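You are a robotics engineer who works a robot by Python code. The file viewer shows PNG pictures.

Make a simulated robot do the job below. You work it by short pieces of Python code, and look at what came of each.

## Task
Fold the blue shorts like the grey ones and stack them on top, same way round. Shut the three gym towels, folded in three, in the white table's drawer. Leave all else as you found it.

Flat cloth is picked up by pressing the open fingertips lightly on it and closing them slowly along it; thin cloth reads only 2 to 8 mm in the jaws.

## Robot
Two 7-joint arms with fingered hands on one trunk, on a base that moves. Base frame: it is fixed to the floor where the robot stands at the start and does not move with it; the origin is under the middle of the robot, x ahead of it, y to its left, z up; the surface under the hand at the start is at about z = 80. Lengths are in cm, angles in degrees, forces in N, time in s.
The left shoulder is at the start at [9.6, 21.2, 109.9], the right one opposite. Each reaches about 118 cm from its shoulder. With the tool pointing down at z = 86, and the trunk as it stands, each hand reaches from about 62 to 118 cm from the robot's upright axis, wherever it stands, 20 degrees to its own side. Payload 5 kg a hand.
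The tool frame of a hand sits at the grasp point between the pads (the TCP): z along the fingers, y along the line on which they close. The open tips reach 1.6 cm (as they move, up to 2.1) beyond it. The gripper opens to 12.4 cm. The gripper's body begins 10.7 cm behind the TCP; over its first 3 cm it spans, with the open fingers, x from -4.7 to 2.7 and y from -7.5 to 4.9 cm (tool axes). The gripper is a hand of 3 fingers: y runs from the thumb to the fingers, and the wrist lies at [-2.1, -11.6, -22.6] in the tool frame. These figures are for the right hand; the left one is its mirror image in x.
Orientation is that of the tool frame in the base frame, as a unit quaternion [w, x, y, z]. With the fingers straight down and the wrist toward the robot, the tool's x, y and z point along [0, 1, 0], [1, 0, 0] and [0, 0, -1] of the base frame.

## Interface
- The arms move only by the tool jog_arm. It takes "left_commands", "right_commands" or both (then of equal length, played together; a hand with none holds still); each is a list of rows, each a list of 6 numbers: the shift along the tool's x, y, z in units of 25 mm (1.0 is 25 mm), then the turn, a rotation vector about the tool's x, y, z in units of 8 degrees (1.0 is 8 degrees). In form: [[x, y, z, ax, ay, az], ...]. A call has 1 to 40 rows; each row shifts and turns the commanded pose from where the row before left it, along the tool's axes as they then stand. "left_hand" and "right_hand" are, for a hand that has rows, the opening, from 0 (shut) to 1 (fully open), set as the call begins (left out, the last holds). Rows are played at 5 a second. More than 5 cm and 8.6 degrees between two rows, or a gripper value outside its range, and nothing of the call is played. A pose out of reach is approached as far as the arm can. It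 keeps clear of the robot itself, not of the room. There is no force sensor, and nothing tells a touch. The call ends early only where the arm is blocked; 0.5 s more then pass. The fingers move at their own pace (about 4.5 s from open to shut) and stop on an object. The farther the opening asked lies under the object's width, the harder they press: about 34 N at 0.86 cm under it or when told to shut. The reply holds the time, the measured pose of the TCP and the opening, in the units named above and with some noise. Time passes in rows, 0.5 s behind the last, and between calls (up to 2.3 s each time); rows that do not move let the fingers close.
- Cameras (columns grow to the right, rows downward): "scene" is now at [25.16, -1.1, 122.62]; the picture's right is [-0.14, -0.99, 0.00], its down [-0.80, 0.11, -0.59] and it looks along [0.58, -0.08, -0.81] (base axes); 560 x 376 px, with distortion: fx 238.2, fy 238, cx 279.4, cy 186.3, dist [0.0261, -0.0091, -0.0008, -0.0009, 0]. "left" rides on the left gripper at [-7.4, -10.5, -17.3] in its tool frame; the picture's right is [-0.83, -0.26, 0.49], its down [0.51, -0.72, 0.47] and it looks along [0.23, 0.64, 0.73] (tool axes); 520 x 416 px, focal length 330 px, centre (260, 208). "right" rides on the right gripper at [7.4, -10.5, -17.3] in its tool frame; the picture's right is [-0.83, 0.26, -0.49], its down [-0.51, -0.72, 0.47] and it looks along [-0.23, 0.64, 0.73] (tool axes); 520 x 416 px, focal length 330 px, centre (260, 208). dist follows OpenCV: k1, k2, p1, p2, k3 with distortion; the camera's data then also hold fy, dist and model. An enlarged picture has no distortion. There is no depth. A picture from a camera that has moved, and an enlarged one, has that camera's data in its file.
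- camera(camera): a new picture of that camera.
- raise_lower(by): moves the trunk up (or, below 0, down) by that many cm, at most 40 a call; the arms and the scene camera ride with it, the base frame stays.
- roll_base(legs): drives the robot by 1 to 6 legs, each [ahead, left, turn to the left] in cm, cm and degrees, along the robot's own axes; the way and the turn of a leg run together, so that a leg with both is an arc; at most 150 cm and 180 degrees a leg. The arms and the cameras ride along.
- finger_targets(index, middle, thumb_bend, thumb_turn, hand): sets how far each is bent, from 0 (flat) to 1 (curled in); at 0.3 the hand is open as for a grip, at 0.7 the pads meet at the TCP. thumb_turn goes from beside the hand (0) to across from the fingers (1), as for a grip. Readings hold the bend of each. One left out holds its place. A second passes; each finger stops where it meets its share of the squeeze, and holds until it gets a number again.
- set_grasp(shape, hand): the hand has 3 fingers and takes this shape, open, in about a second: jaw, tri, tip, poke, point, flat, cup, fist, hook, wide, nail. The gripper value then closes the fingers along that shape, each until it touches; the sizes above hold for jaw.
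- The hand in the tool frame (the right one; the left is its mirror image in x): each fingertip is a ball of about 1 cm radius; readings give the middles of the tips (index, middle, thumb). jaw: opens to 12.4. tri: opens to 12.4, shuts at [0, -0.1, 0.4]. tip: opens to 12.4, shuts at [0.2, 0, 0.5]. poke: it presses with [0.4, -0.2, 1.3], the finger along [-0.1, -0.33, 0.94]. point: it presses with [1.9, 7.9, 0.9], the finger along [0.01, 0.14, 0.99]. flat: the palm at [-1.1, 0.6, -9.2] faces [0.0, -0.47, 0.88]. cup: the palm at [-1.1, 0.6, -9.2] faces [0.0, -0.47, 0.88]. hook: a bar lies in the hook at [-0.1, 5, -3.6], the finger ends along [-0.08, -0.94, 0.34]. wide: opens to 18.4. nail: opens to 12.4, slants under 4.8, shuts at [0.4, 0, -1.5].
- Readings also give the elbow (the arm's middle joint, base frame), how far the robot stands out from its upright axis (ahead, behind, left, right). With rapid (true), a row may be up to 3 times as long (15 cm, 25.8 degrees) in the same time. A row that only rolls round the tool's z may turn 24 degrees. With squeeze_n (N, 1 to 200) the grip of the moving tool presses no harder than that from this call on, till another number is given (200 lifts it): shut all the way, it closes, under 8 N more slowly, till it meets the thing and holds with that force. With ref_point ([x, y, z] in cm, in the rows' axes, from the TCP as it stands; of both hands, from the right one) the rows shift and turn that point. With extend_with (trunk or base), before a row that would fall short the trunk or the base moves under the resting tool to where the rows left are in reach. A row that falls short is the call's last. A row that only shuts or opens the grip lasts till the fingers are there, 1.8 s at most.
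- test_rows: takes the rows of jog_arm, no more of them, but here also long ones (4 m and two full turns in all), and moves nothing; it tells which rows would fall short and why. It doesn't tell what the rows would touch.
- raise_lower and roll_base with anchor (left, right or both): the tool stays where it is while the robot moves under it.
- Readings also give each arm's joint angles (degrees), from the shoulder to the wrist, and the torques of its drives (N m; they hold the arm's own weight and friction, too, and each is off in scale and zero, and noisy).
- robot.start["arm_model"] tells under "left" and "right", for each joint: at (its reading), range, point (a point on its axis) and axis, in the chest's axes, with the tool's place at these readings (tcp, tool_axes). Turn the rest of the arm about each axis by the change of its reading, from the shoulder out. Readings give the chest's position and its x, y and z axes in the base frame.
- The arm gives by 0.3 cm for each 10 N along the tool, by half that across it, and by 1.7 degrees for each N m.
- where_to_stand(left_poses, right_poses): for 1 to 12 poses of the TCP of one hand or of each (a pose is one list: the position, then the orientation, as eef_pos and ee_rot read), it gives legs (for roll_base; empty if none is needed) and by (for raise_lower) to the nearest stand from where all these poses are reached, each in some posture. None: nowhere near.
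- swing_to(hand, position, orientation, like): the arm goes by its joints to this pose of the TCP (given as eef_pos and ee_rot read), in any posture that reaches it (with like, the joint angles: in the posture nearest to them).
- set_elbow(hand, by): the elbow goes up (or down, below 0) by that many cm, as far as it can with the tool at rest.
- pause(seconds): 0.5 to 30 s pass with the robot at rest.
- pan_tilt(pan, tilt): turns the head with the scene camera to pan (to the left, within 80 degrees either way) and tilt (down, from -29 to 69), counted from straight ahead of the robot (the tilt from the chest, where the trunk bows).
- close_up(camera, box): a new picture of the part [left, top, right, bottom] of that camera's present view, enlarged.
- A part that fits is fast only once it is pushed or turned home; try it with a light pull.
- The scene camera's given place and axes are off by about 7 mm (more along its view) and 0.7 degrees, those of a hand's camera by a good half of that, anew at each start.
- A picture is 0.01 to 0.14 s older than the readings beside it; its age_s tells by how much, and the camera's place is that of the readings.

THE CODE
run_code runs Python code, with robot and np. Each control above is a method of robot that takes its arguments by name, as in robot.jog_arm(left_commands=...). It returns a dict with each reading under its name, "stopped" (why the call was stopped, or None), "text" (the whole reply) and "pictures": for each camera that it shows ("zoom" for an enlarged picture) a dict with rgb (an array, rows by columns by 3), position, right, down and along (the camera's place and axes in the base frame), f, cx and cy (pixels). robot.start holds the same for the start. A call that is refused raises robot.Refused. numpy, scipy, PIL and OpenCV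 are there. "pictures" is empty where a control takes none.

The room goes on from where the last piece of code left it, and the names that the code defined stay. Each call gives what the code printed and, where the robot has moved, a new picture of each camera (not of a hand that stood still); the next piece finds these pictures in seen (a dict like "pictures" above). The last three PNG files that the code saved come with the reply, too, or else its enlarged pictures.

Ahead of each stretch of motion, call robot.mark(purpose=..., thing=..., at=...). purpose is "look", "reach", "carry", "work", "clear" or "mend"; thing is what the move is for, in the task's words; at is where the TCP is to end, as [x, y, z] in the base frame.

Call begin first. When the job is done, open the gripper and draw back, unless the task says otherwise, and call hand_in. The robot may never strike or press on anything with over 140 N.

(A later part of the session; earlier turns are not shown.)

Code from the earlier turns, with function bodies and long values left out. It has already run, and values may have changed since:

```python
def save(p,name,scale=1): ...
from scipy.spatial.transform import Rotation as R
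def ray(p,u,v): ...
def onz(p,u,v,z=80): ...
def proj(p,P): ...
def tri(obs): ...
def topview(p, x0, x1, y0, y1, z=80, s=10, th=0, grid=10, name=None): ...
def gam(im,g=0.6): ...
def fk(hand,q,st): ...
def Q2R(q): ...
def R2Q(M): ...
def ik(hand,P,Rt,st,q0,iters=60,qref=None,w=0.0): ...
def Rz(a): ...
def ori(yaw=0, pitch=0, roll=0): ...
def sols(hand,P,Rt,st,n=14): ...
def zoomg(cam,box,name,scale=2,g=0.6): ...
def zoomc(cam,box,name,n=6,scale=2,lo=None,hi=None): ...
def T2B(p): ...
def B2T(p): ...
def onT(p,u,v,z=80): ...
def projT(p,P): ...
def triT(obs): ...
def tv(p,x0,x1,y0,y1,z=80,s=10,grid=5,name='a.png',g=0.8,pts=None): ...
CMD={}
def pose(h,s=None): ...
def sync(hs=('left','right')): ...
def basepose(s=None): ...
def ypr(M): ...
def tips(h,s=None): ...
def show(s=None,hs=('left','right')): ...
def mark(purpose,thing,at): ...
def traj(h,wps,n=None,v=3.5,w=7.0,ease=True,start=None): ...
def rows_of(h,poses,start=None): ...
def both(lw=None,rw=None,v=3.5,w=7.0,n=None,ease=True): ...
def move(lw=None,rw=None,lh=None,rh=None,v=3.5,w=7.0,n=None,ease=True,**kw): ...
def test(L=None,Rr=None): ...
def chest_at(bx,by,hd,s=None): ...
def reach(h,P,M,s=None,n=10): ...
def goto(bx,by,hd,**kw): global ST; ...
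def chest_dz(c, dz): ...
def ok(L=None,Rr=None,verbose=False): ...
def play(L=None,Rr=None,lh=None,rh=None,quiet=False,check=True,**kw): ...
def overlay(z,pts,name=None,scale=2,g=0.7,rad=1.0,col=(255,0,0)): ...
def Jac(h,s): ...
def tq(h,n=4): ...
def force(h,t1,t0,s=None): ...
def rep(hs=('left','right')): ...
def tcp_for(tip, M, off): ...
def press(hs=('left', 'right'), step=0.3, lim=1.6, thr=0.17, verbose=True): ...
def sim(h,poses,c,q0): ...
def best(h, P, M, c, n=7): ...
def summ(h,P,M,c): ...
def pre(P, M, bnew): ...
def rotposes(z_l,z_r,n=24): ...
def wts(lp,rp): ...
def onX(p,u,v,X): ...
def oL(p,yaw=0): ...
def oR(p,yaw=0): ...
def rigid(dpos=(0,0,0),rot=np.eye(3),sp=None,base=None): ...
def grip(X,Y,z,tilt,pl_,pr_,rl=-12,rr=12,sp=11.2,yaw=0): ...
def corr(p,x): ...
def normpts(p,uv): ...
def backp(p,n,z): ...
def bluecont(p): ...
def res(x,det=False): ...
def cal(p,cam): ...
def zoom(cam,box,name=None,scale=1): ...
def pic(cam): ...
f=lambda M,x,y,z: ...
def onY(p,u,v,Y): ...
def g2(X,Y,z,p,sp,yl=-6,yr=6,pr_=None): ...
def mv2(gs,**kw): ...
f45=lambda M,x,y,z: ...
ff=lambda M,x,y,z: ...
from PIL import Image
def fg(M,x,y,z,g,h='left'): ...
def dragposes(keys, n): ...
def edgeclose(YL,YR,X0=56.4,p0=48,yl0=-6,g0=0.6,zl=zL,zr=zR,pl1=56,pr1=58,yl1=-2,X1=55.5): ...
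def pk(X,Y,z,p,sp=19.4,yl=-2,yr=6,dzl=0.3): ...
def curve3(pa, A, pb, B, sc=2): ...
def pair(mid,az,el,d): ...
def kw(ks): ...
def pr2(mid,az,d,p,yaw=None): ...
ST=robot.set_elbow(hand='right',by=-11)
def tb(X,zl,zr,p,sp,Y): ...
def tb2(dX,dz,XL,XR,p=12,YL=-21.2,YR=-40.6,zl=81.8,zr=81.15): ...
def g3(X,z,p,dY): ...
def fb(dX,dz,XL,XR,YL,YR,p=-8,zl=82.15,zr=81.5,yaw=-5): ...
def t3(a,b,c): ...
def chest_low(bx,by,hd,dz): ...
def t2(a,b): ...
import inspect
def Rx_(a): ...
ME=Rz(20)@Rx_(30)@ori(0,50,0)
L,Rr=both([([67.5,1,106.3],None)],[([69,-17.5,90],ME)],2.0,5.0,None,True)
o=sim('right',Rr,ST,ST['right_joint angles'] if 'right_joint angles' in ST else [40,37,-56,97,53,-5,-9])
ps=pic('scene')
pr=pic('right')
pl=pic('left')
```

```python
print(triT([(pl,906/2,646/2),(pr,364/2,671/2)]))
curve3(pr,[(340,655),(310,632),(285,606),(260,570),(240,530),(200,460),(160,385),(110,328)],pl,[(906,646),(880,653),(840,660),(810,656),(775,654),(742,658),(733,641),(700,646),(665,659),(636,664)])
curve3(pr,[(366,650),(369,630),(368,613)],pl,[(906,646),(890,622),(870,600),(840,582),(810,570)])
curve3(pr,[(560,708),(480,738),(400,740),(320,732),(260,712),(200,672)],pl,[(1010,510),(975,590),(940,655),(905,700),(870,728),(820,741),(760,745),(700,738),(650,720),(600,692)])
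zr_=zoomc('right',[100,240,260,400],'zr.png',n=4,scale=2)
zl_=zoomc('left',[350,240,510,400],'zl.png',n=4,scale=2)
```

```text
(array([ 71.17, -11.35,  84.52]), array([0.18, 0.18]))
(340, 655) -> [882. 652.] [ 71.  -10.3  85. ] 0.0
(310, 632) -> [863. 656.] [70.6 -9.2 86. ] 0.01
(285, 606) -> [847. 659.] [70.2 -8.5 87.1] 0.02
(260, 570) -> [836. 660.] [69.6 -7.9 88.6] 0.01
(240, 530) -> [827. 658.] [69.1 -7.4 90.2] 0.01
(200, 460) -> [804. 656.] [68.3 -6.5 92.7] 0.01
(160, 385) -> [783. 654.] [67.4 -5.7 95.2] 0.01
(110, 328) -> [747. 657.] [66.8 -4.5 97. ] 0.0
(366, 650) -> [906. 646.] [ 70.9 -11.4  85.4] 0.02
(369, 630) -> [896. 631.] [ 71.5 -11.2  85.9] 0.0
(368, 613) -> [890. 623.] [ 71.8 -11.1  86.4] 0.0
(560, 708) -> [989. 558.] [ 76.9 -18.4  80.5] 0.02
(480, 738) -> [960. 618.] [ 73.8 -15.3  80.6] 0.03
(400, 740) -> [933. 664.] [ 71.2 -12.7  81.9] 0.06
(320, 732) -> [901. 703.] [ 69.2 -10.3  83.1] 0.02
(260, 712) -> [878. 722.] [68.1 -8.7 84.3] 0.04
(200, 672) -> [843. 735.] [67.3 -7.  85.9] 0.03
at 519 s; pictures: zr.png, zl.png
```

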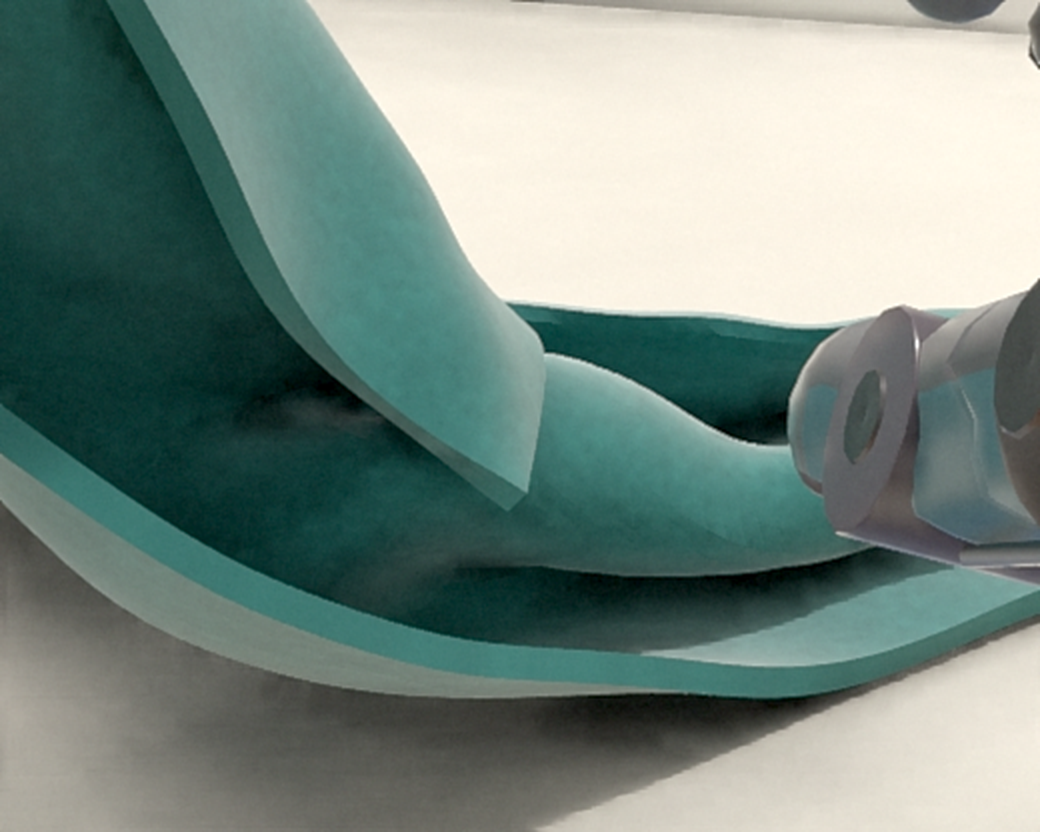

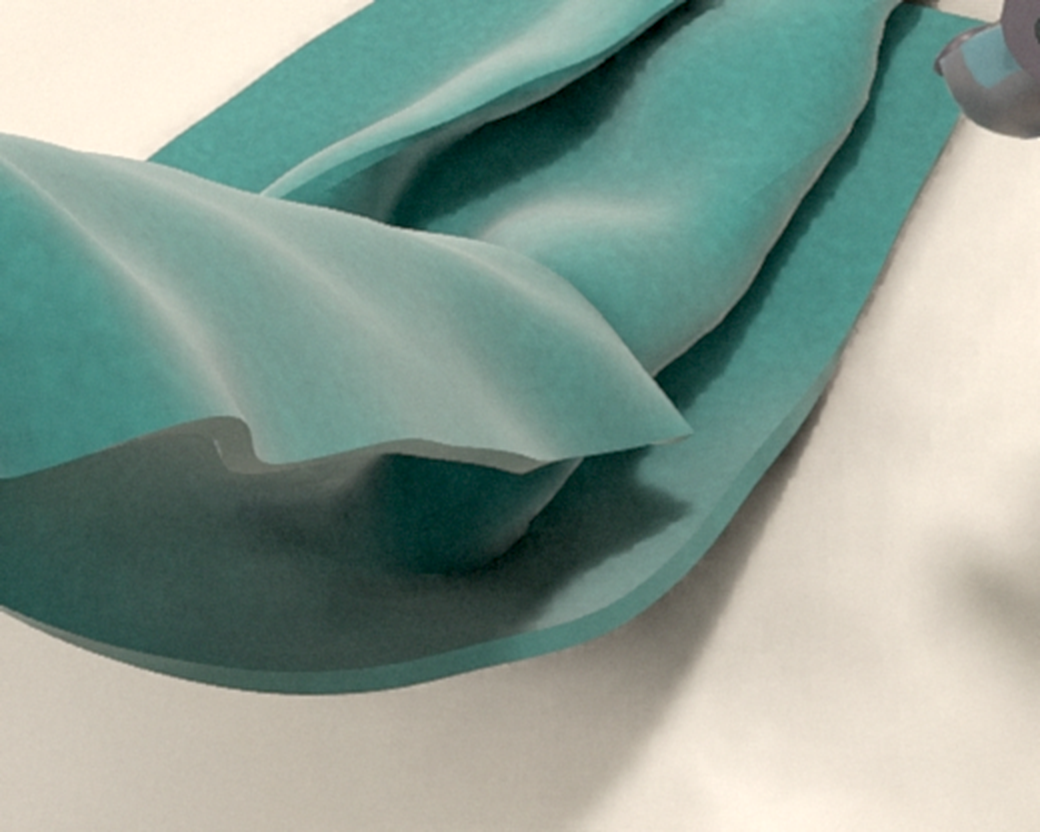

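```python
E,e=triT([(zl_,690/2,434/2),(zr_,524/2,492/2)]);print(E,e)
V,e=triT([(zl_,590/2,300/2),(zr_,545/2,350/2)]);print(V,e)
curve3(zr_,[(450,440),(380,385),(320,335),(270,265),(230,180),(190,80)],zl_,[(690,434),(600,448),(530,462),(460,450),(400,440),(340,450),(270,463),(250,430),(225,416),(100,450)])
print('pleat')
curve3(zr_,[(850,553),(760,570),(650,575),(560,568),(480,566),(420,585)],zl_,[(880,30),(860,120),(820,180),(720,325),(650,375),(580,460),(530,530),(490,565),(450,572),(400,560)])
print('bottom')
curve3(zr_,[(950,610),(800,665),(600,652),(450,632),(320,590),(200,535),(50,440)],zl_,[(960,120),(830,360),(700,535),(620,600),(500,640),(350,668),(200,660),(50,620)])
```

```text
[ 71.09 -11.29  84.61] [0.19 0.19]
[ 73.79 -10.57  85.58] [0.18 0.18]
(450, 440) -> [615. 446.] [ 71.  -10.   85.2] 0.02
(380, 385) -> [569. 454.] [70.7 -9.1 86.1] 0.01
(320, 335) -> [532. 462.] [70.4 -8.3 86.9] 0.01
(270, 265) -> [495. 456.] [70.2 -7.7 88. ] 0.01
(230, 180) -> [474. 452.] [69.7 -7.3 89.3] 0.0
(190, 80) -> [464. 451.] [69.1 -7.1 90.8] 0.0
pleat
(850, 553) -> [770. 252.] [ 76.1 -15.1  81.3] 0.06
(760, 570) -> [733. 307.] [ 75.  -13.8  81.5] 0.07
(650, 575) -> [671. 360.] [ 74.1 -12.1  81.7] 0.03
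(560, 568) -> [628. 401.] [ 73.2 -10.9  82.2] 0.02
(480, 566) -> [596. 440.] [ 72.3 -10.   82.6] 0.04
(420, 585) -> [569. 475.] [71.8 -9.2 82.5] 0.01
bottom
(950, 610) -> [876. 275.] [ 75.3 -16.9  81. ] 0.02
(800, 665) -> [815. 381.] [ 73.3 -14.8  80.9] 0.03
(600, 652) -> [738. 484.] [ 71.1 -12.2  82.2] 0.04
(450, 632) -> [681. 550.] [ 69.7 -10.6  83.1] 0.02
(320, 590) -> [625. 596.] [68.7 -9.2 84.1] 0.02
(200, 535) -> [556. 621.] [68.2 -7.8 85. ] 0.01
(50, 440) -> [474. 645.] [67.5 -6.2 86.5] 0.03
at 519 s; pictures: none, as the robot has not moved
```

```python
a_=(V-E)/np.linalg.norm(V-E);b_=np.array([70.55,-8.75,86.45])-E;b_/=np.linalg.norm(b_);n_=np.cross(a_,b_);n_/=np.linalg.norm(n_)
print(a_.round(2),b_.round(2),n_.round(2),a_@b_)
MG=Rz(14)@Rx_(40)@ori(0,57,0);print(MG.T.round(2), MG[:,0]@b_, MG[:,2]@a_, MG[:,1]@n_)
G=E+3.1*b_+1.7*a_+0.35*n_;print(G)
Pp=G-5.5*MG[:,2]+0.3*n_
Rr=traj('right',[(Pp,MG),(G,MG)],v=1.6,w=4.0)
print(len(Rr),ok(None,Rr))
o=sim('right',Rr,ST,[14,7,-21,99,38,-15,1]);print(o[-1][0].round(),o[-1][1],o[-1][2].round())
for P,M in Rr:
    t=P+M@[0,-2.9,0.35]-E;f_=P+M@[-1.6,2.9,0.5]-E;f2=P+M@[0.9,2.9,0.5]-E
    print([np.round([v@a_,v@b_,v@n_],1) for v in (t,f_,f2)])
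```

```text
[0.91 0.24 0.33] [-0.17  0.8   0.58] [-0.12 -0.6   0.79] 0.2289561612580454
[[-0.19  0.74  0.64]
 [ 0.66 -0.39  0.64]
 [ 0.73  0.54 -0.42]] 0.9963068480445113 0.6610531088988224 0.6610499420994659
[72.07 -8.61 87.24]
9 True
[ 13.  -9. -20.  87.  33.   1.  -0.] 0.009011595926808108 [[ -0. -27. 137.]
 [ -1. -35. 137.]
 [ -0. -33. 122.]
 [  5. -28.  90.]
 [ 19. -24.  87.]
 [ 48. -18.  88.]
 [ 54. -17.  88.]]
[array([-4. , -1.3,  6.1]), array([ 0.8, -2.2,  9.1]), array([1.1, 0.3, 9. ])]
[array([-3.9, -0.1,  5.2]), array([ 0.7, -1.1,  8.4]), array([1. , 1.4, 8.3])]
[array([-3.7,  1.4,  4.1]), array([0.7, 0. , 7.5]), array([1.1, 2.5, 7.5])]
[array([-3.3,  2.6,  3.1]), array([0.8, 0.9, 6.6]), array([1.3, 3.4, 6.8])]
[array([-2.9,  3.6,  2.2]), array([1. , 1.7, 5.8]), array([1.5, 4.2, 6. ])]
[array([-2.2,  4. ,  1.1]), array([1.7, 2.1, 4.7]), array([2.3, 4.6, 4.9])]
[array([-1. ,  4. , -0.2]), array([2.9, 2.1, 3.3]), array([3.4, 4.6, 3.6])]
[array([ 0.1,  3.8, -1.4]), array([4. , 1.9, 2.2]), array([4.5, 4.4, 2.4])]
[array([ 0.6,  3.7, -1.8]), array([4.5, 1.8, 1.8]), array([5. , 4.3, 2. ])]
at 519 s; pictures: scene
```

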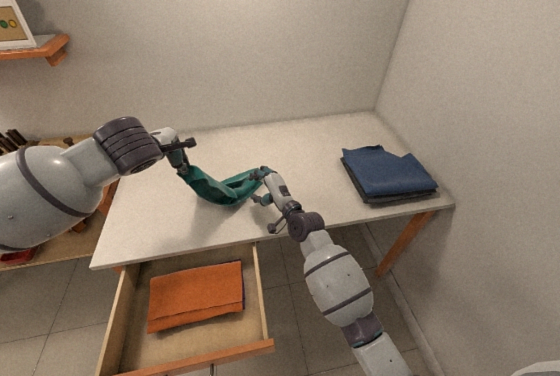

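```python
G=E+2.9*b_+1.8*a_+0.2*n_
Pp=G-5.5*MG[:,2]-0.5*a_-0.0*n_
Pm=G-1.2*MG[:,2]-0.55*a_-0.15*n_
Rr=traj('right',[(Pp,MG),(Pm,MG),(G,MG)],v=1.6,w=4.0)
for P,M in Rr:
    t=P+M@[0,-2.9,0.35]-E;print(np.round([t@a_,t@b_,t@n_],1))
mark('reach','green towel',G)
play(None,Rr,rh=0.3)
pr=pic('right');pl=pic('left')
zr_=zoomc('right',[170,190,370,390],'zr.png',n=4,scale=2)
zl_=zoomc('left',[330,220,520,400],'zl.png',n=4,scale=2)
```

```text
[-4.  -1.3  6.1]
[-4.1 -0.   5.1]
[-4.   1.4  3.9]
[-3.7  2.5  2.7]
[-3.3  3.2  1.6]
[-2.3  3.3  0.2]
[-1.   3.2 -1.1]
[ 0.1  3.4 -1.7]
[ 0.6  3.5 -2. ]
t 524.3 stopped None base [ -0.51 -14.11  -7.9 ] chest [ -0.4  -13.87 136.93]
  right [72.3  -8.62 86.97] ypr [-30.6  39.8  57. ] gap 3.63 err [ 0.09  0.03 -0.07] elbow [ 16. -47.  93.] q [ 31  15 -56  86 -75 -33 141]
at 524 s; pictures: scene, right, zr.png, zl.png
```

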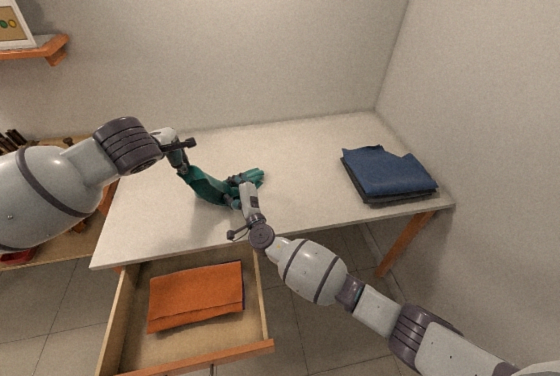

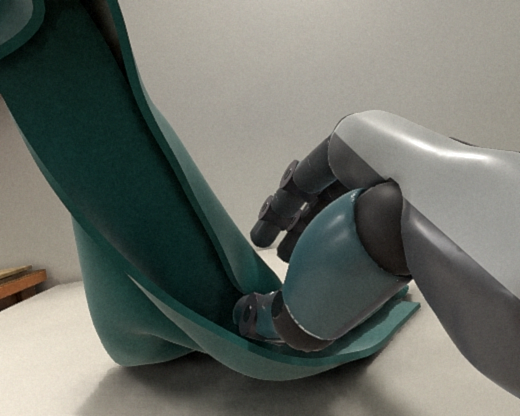

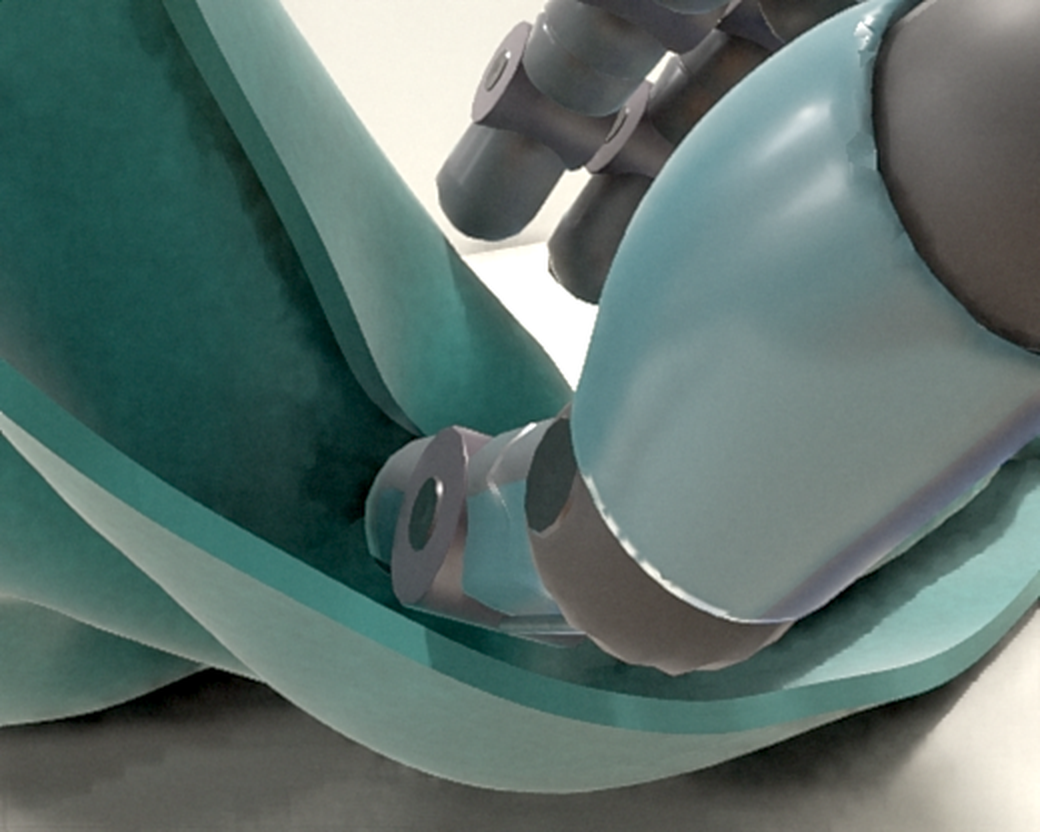

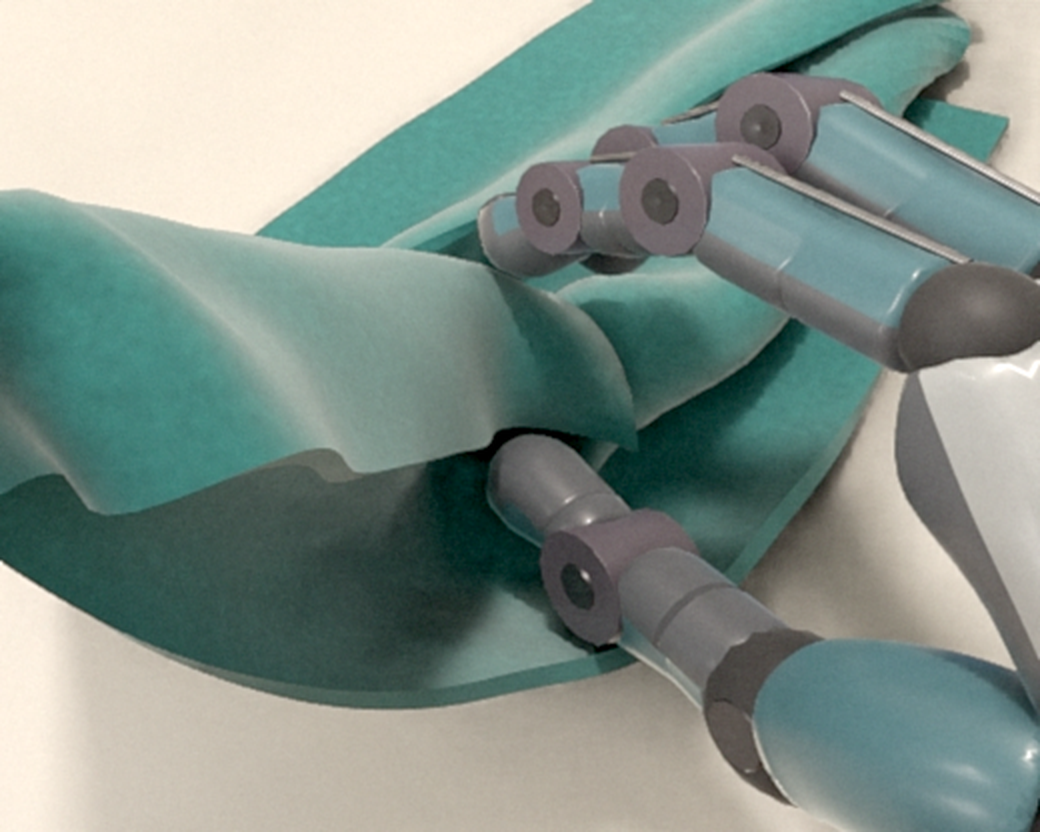

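```python
P,M=pose('right');T_=tips('right');print(T_.round(1))
curve3(zr_,[(420,432),(390,400),(365,350),(340,290),(300,210),(250,120),(200,30)],zl_,[(636,448),(590,437),(540,428),(500,432),(485,448),(420,462),(360,472),(335,452),(290,455),(200,488),(105,513)])
for t in T_:
    print(np.round(np.array(projT(zl_,t))*2),np.round(np.array(projT(zr_,t))*2))
zs_=zoomc('scene',[180,150,290,230],'zs.png',n=6,scale=2)
print(B2T(zl_['position']),B2T(zr_['position']))
print(robot.start['arm_model']['right'])
```

```text
[[ 74.4  -8.8  89.2]
 [ 74.9 -10.6  87.5]
 [ 70.6  -7.3  84.9]]
(420, 432) -> [502. 432.] [72.7 -7.3 86.1] 0.0
(390, 400) -> [491. 442.] [72.2 -6.9 86.8] 0.01
(365, 350) -> [483. 448.] [71.6 -6.7 87.8] 0.0
(340, 290) -> [477. 450.] [71.1 -6.6 88.9] 0.02
(300, 210) -> [461. 453.] [70.5 -6.2 90.2] 0.0
(250, 120) -> [439. 458.] [69.8 -5.8 91.6] 0.02
(200, 30) -> [423. 461.] [69.2 -5.5 92.9] 0.02
[[525. 285.]] [[479. 213.]]
[[607. 284.]] [[594. 284.]]
[[543. 542.]] [[432. 554.]]
[ 55.24  -6.25 122.09] [51.   -8.57 92.54]
{'at': [22.81, 114.96, 6.43, 129.63, 71.23, -45.21, 60.18], 'range': [[-66.0, 170.0], [-23.0, 147.0], [-147.0, 147.0], [2.0, 144.0], [-164.0, 164.0], [-115.0, 115.0], [-172.0, 172.0]], 'point': [[2.0, -12.8, 0.0], [2.0, -21.17, 0.0], [-0.35, -34.19, 5.58], [-2.68, -64.38, 20.33], [9.89, -58.09, 24.2], [33.3, -39.63, 27.83], [38.54, -39.64, 26.14]], 'axis': [[0.0, -1.0, 0.0], [-0.9218, 0.0, -0.3877], [-0.1636, -0.9066, 0.3889], [-0.4525, 0.4193, 0.7871], [0.7795, 0.6147, 0.1206], [0.2646, -0.4977, 0.826], [0.9521, -0.0012, -0.3057]], 'slides': [False, False, False, False, False, False, False], 'tcp': [55.76, -37.52, 16.07], 'tool_axes': [[0.0012, 1.0, 0.0], [0.8172, -0.001, 0.5764], [0.5764, -0.0007, -0.8172]]}
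at 524 s; pictures: zs.png
```

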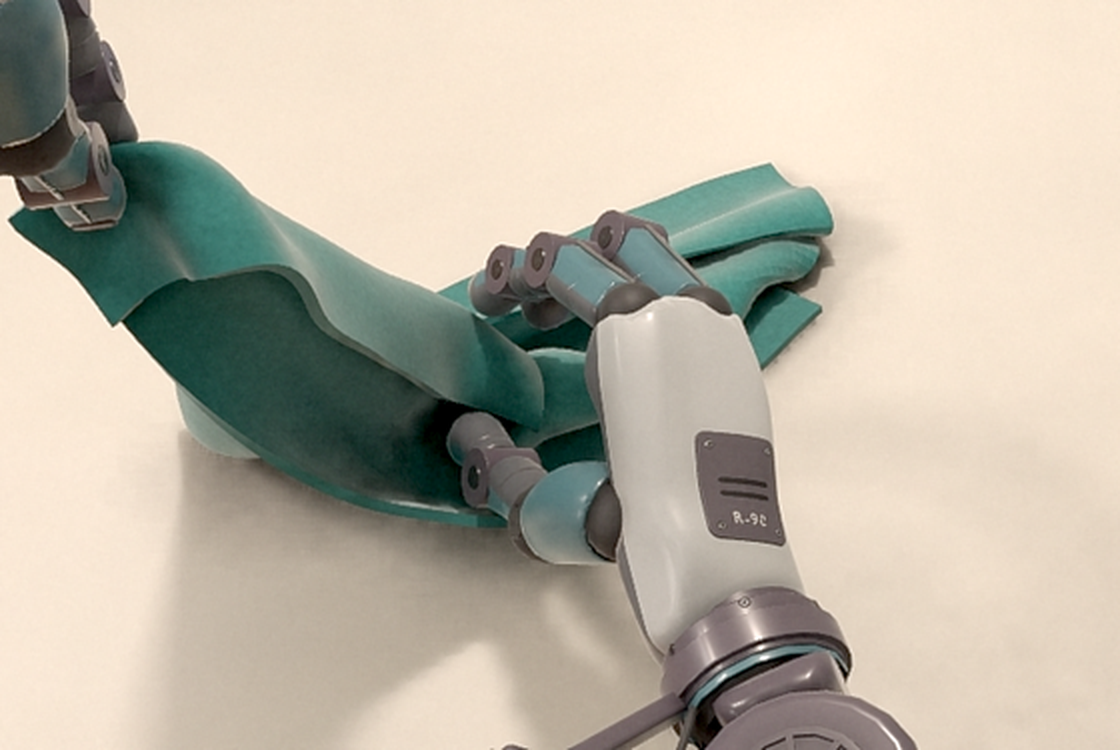

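```python
def tie(p,obs):
    # shift the picture centre so that known points project where they are seen
    d=np.mean([np.array(uv)/2-np.array(projT(p,t)).ravel() for t,uv in obs],0);q=dict(p);q['cx']=p['cx']+d[0];q['cy']=p['cy']+d[1];print('shift',d.round(1));return q
print([np.round(np.array(projT(zs_,t))*2) for t in T_])
zl2=tie(zl_,[(T_[0],(520,238)),(T_[2],(533,482))])
zs2=tie(zs_,[(T_[0],(496,292)),(T_[2],(475,440))])
zr2=tie(zr_,[(T_[0],(488,190))])
curve3(zr2,[(420,432),(390,400),(365,350),(340,290),(300,210)],zl2,[(636,448),(590,437),(540,428),(500,432),(485,448),(420,462),(360,472),(335,452),(290,455),(200,488),(105,513)])
print('E',triT([(zl2,636/2,448/2),(zs2,540/2,428/2)]))
curve3(zs2,[(510,418),(480,407),(450,398),(420,380)],zl2,[(636,448),(590,437),(540,428),(500,432),(485,448),(420,462),(360,472),(335,452),(290,455),(200,488),(105,513)])
curve3(zs2,[(543,400),(540,370),(527,352)],zl2,[(636,448),(630,390),(610,345),(585,310),(555,292),(500,272)])
```

```text
[array([[483., 316.]]), array([[536., 329.]]), array([[469., 465.]])]
shift [ -3.8 -26.8]
shift [  4.7 -12.3]
shift [  4.7 -11.6]
(420, 432) -> [509. 431.] [71.4 -7.2 86.1] 0.0
(390, 400) -> [496. 436.] [71.1 -6.8 86.8] 0.01
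(365, 350) -> [490. 443.] [70.6 -6.6 87.7] 0.01
(340, 290) -> [483. 448.] [70.  -6.5 88.8] 0.01
(300, 210) -> [472. 451.] [69.5 -6.2 90. ] 0.03
E (array([71.22, -9.64, 84.37]), array([0.01, 0.01]))
(510, 418) -> [577. 435.] [71.6 -8.5 84.8] 0.0
(480, 407) -> [526. 429.] [71.6 -7.5 85.8] 0.01
(450, 398) -> [491. 442.] [70.7 -6.7 87.6] 0.0
(420, 380) -> [461. 453.] [69.4 -6.  90.3] 0.0
(543, 400) -> [631. 399.] [72.  -9.9 85.1] 0.01
(540, 370) -> [605. 339.] [73.4 -9.9 85.3] 0.0
(527, 352) -> [599. 330.] [72.7 -9.7 87.3] 0.0
at 524 s; pictures: none, as the robot has not moved
```

```python
curve3(zr2,[(50,400),(200,505),(400,615),(600,695),(750,700),(900,660),(1020,560)],zl2,[(0,552),(40,580),(200,665),(380,692),(500,680),(630,655),(735,575),(860,410),(930,280)])
pl=pic('left');pr=pic('right')
Image.fromarray(gam(pl['rgb'],0.8)).resize((1040,832),Image.LANCZOS).save('l.png')
zl3=zoomc('left',[400,285,470,355],'zl.png',n=6,scale=2,lo=0,hi=160)
zs3=zoomc('scene',[215,180,255,210],'zs.png',n=8,scale=2,lo=0,hi=160)
```

```text
(50, 400) -> [407. 689.] [65.8 -3.6 88.9] 0.03
(200, 505) -> [488. 681.] [66.1 -5.  87.4] 0.03
(400, 615) -> [583. 664.] [66.7 -6.9 85.5] 0.01
(600, 695) -> [677. 619.] [67.8 -9.1 83.6] 0.01
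(750, 700) -> [750. 556.] [ 69.2 -11.1  82.4] 0.01
(900, 660) -> [825. 456.] [ 71.3 -13.7  81.4] 0.06
(1020, 560) -> [906. 324.] [ 74.  -16.8  81.4] 0.02
at 524 s; pictures: l.png, zl.png, zs.png
```

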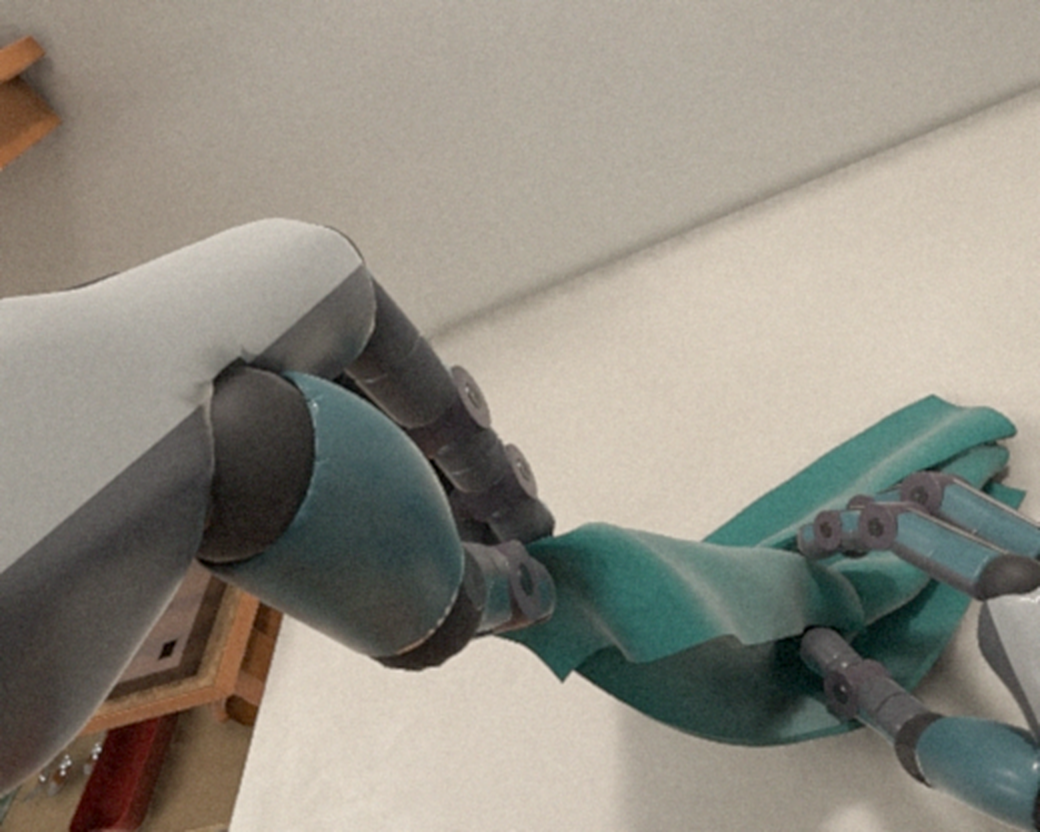

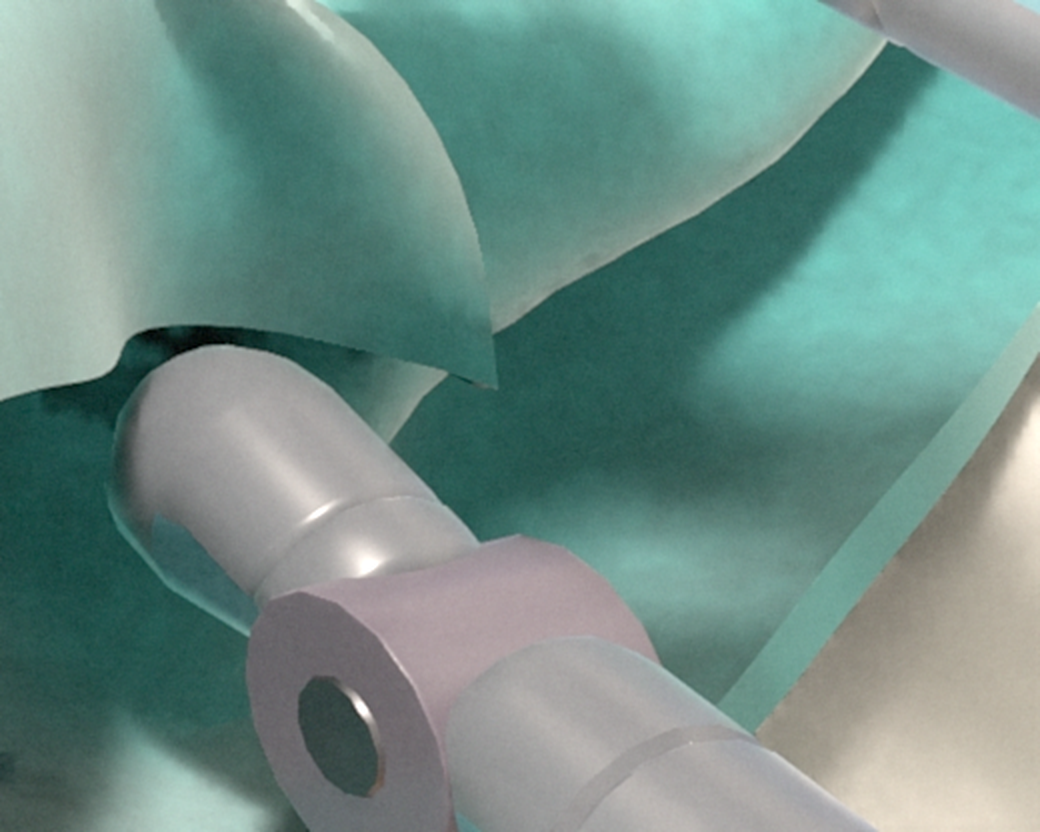

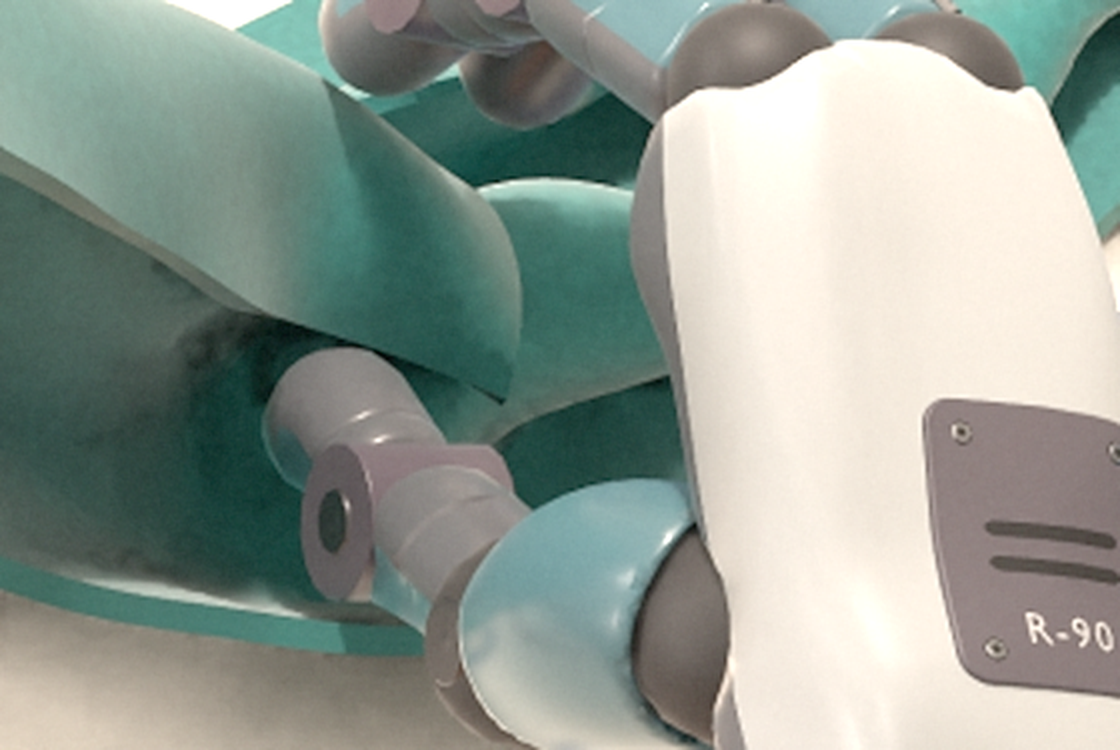

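```python
a2=np.array([0.97,0.15,0.15]);a2/=np.linalg.norm(a2);n2=np.array([-0.03,-0.6,0.8])
P0=CMD['right'][0].copy()
P1=P0-1.8*a2-0.2*n2;P2=P0+0.4*a2-0.1*n2
Rr=[(P0+(P1-P0)*t,MG) for t in (0.5,1,1,1)]+[(P1+(P2-P1)*t,MG) for t in (0.3,0.7,1)]
mark('mend','green towel',P2)
play(None,Rr)
zl3=zoomc('left',[370,255,480,365],'zl.png',n=4,scale=2,lo=0,hi=180)
zs3=zoomc('scene',[205,172,265,216],'zs.png',n=6,scale=2,lo=0,hi=180)
zr_=zoomc('right',[170,190,370,390],'zr.png',n=4,scale=2)
```

```text
t 526.2 stopped None base [ -0.51 -14.11  -7.9 ] chest [ -0.41 -13.86 136.93]
  right [72.6  -8.56 86.97] ypr [-30.3  39.7  56.8] gap 3.63 err [-0.01 -0.02 -0.05] elbow [ 16. -47.  93.] q [ 31  15 -56  86 -75 -32 141]
at 526 s; pictures: scene, right, zl.png, zs.png, zr.png
```

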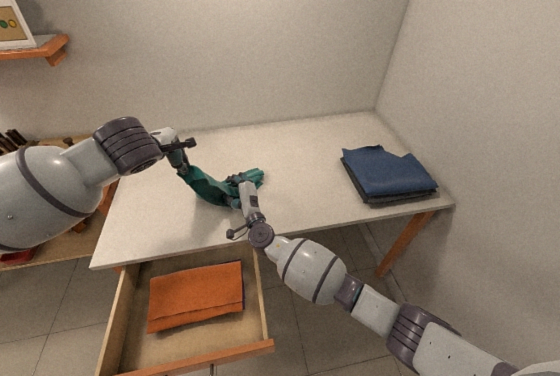

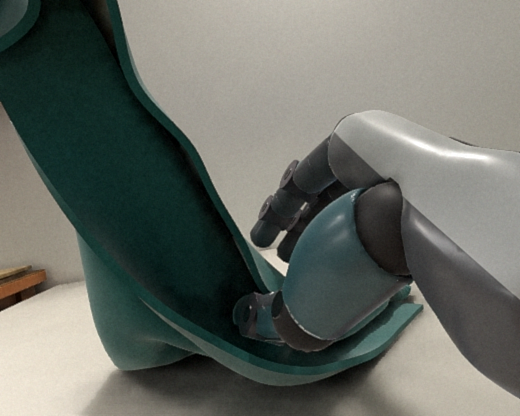

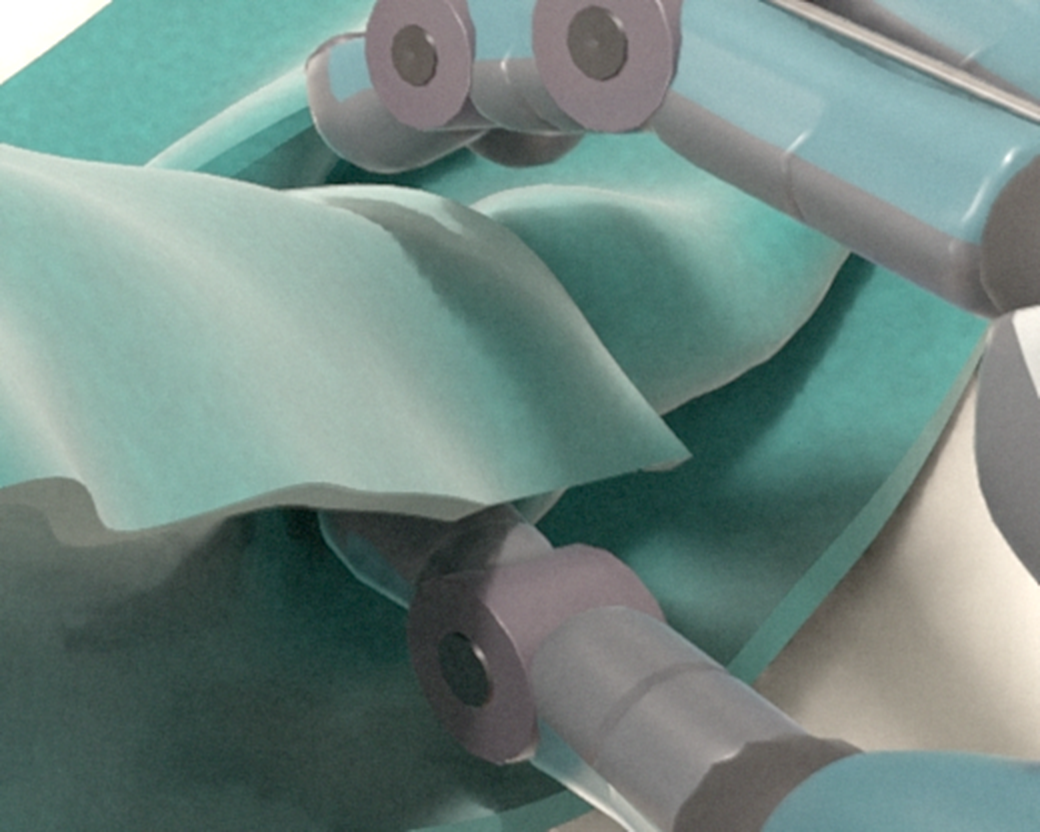

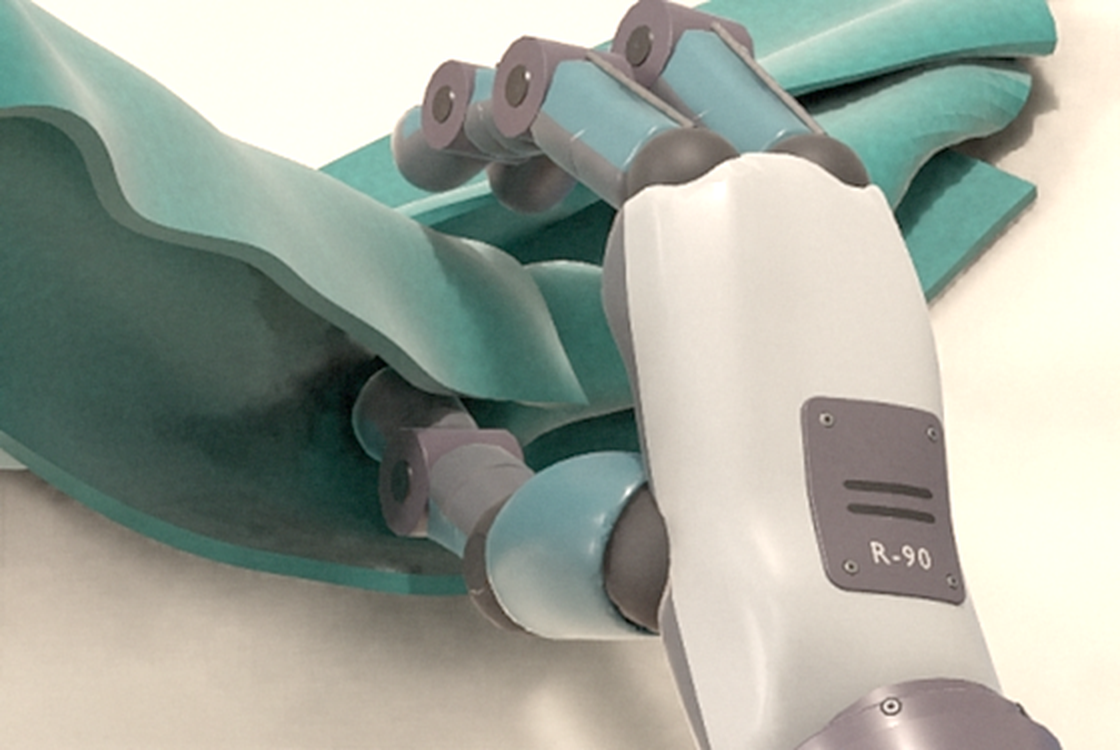

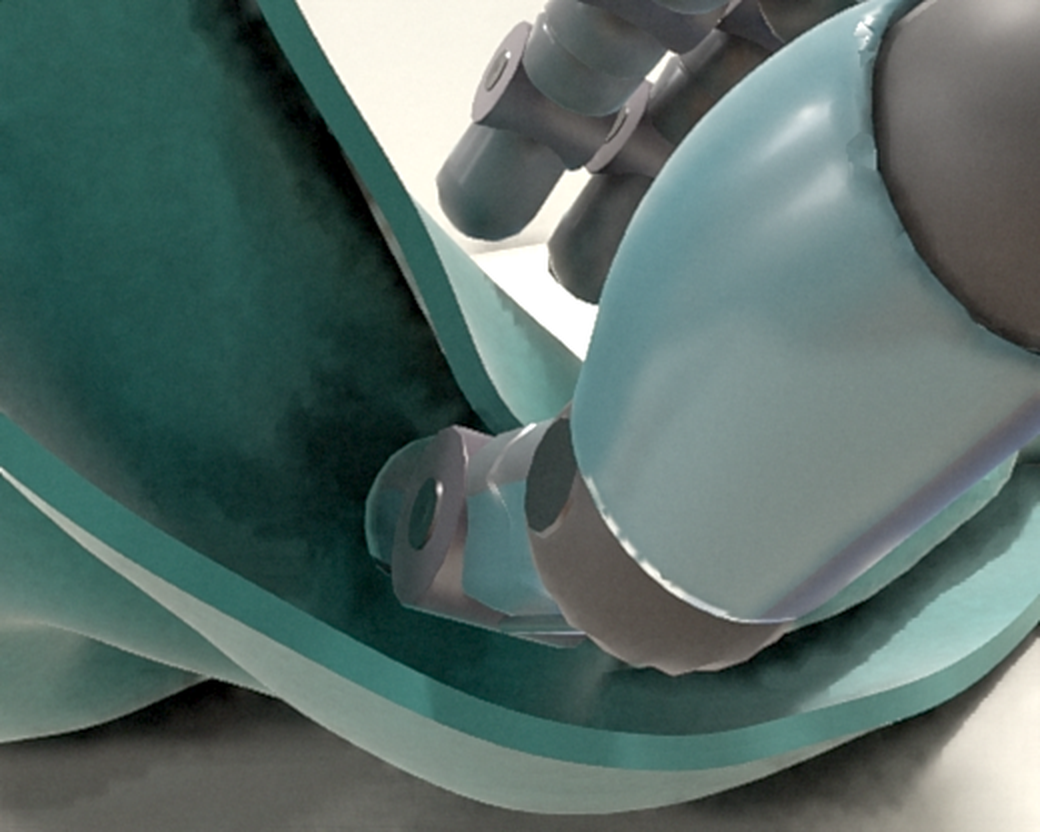

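```python
P0=CMD['right'][0].copy();P1=P0+0.25*a2+0.35*n2
Rr=[(P0+(P1-P0)*min(1,t/4),MG) for t in range(1,8)]
mark('reach','green towel',P1)
play(None,Rr,rh=0)
print(tips('right').round(1), ST['right_fingertips'])
zl3=zoomc('left',[370,255,480,365],'zl.png',n=4,scale=2,lo=0,hi=180)
zs3=zoomc('scene',[205,172,265,216],'zs.png',n=6,scale=2,lo=0,hi=180)
zr_=zoomc('right',[170,190,370,390],'zr.png',n=4,scale=2)
```

```text
t 528.2 stopped None base [ -0.51 -14.11  -7.9 ] chest [ -0.41 -13.85 136.93]
  right [72.93 -8.64 87.33] ypr [-30.4  39.8  56.9] gap 0.0 err [ 0.08  0.07 -0.  ] elbow [ 16. -47.  94.] q [ 32  15 -55  86 -74 -32 140]
[[73.7 -8.  88.2]
 [74.  -9.7 86.4]
 [72.3 -7.8 86.2]] [[0.95, 0.82, 0.54], [-1.58, 0.59, 0.58], [0.01, -1.48, 0.54]]
at 529 s; pictures: scene, right, zl.png, zs.png, zr.png
```

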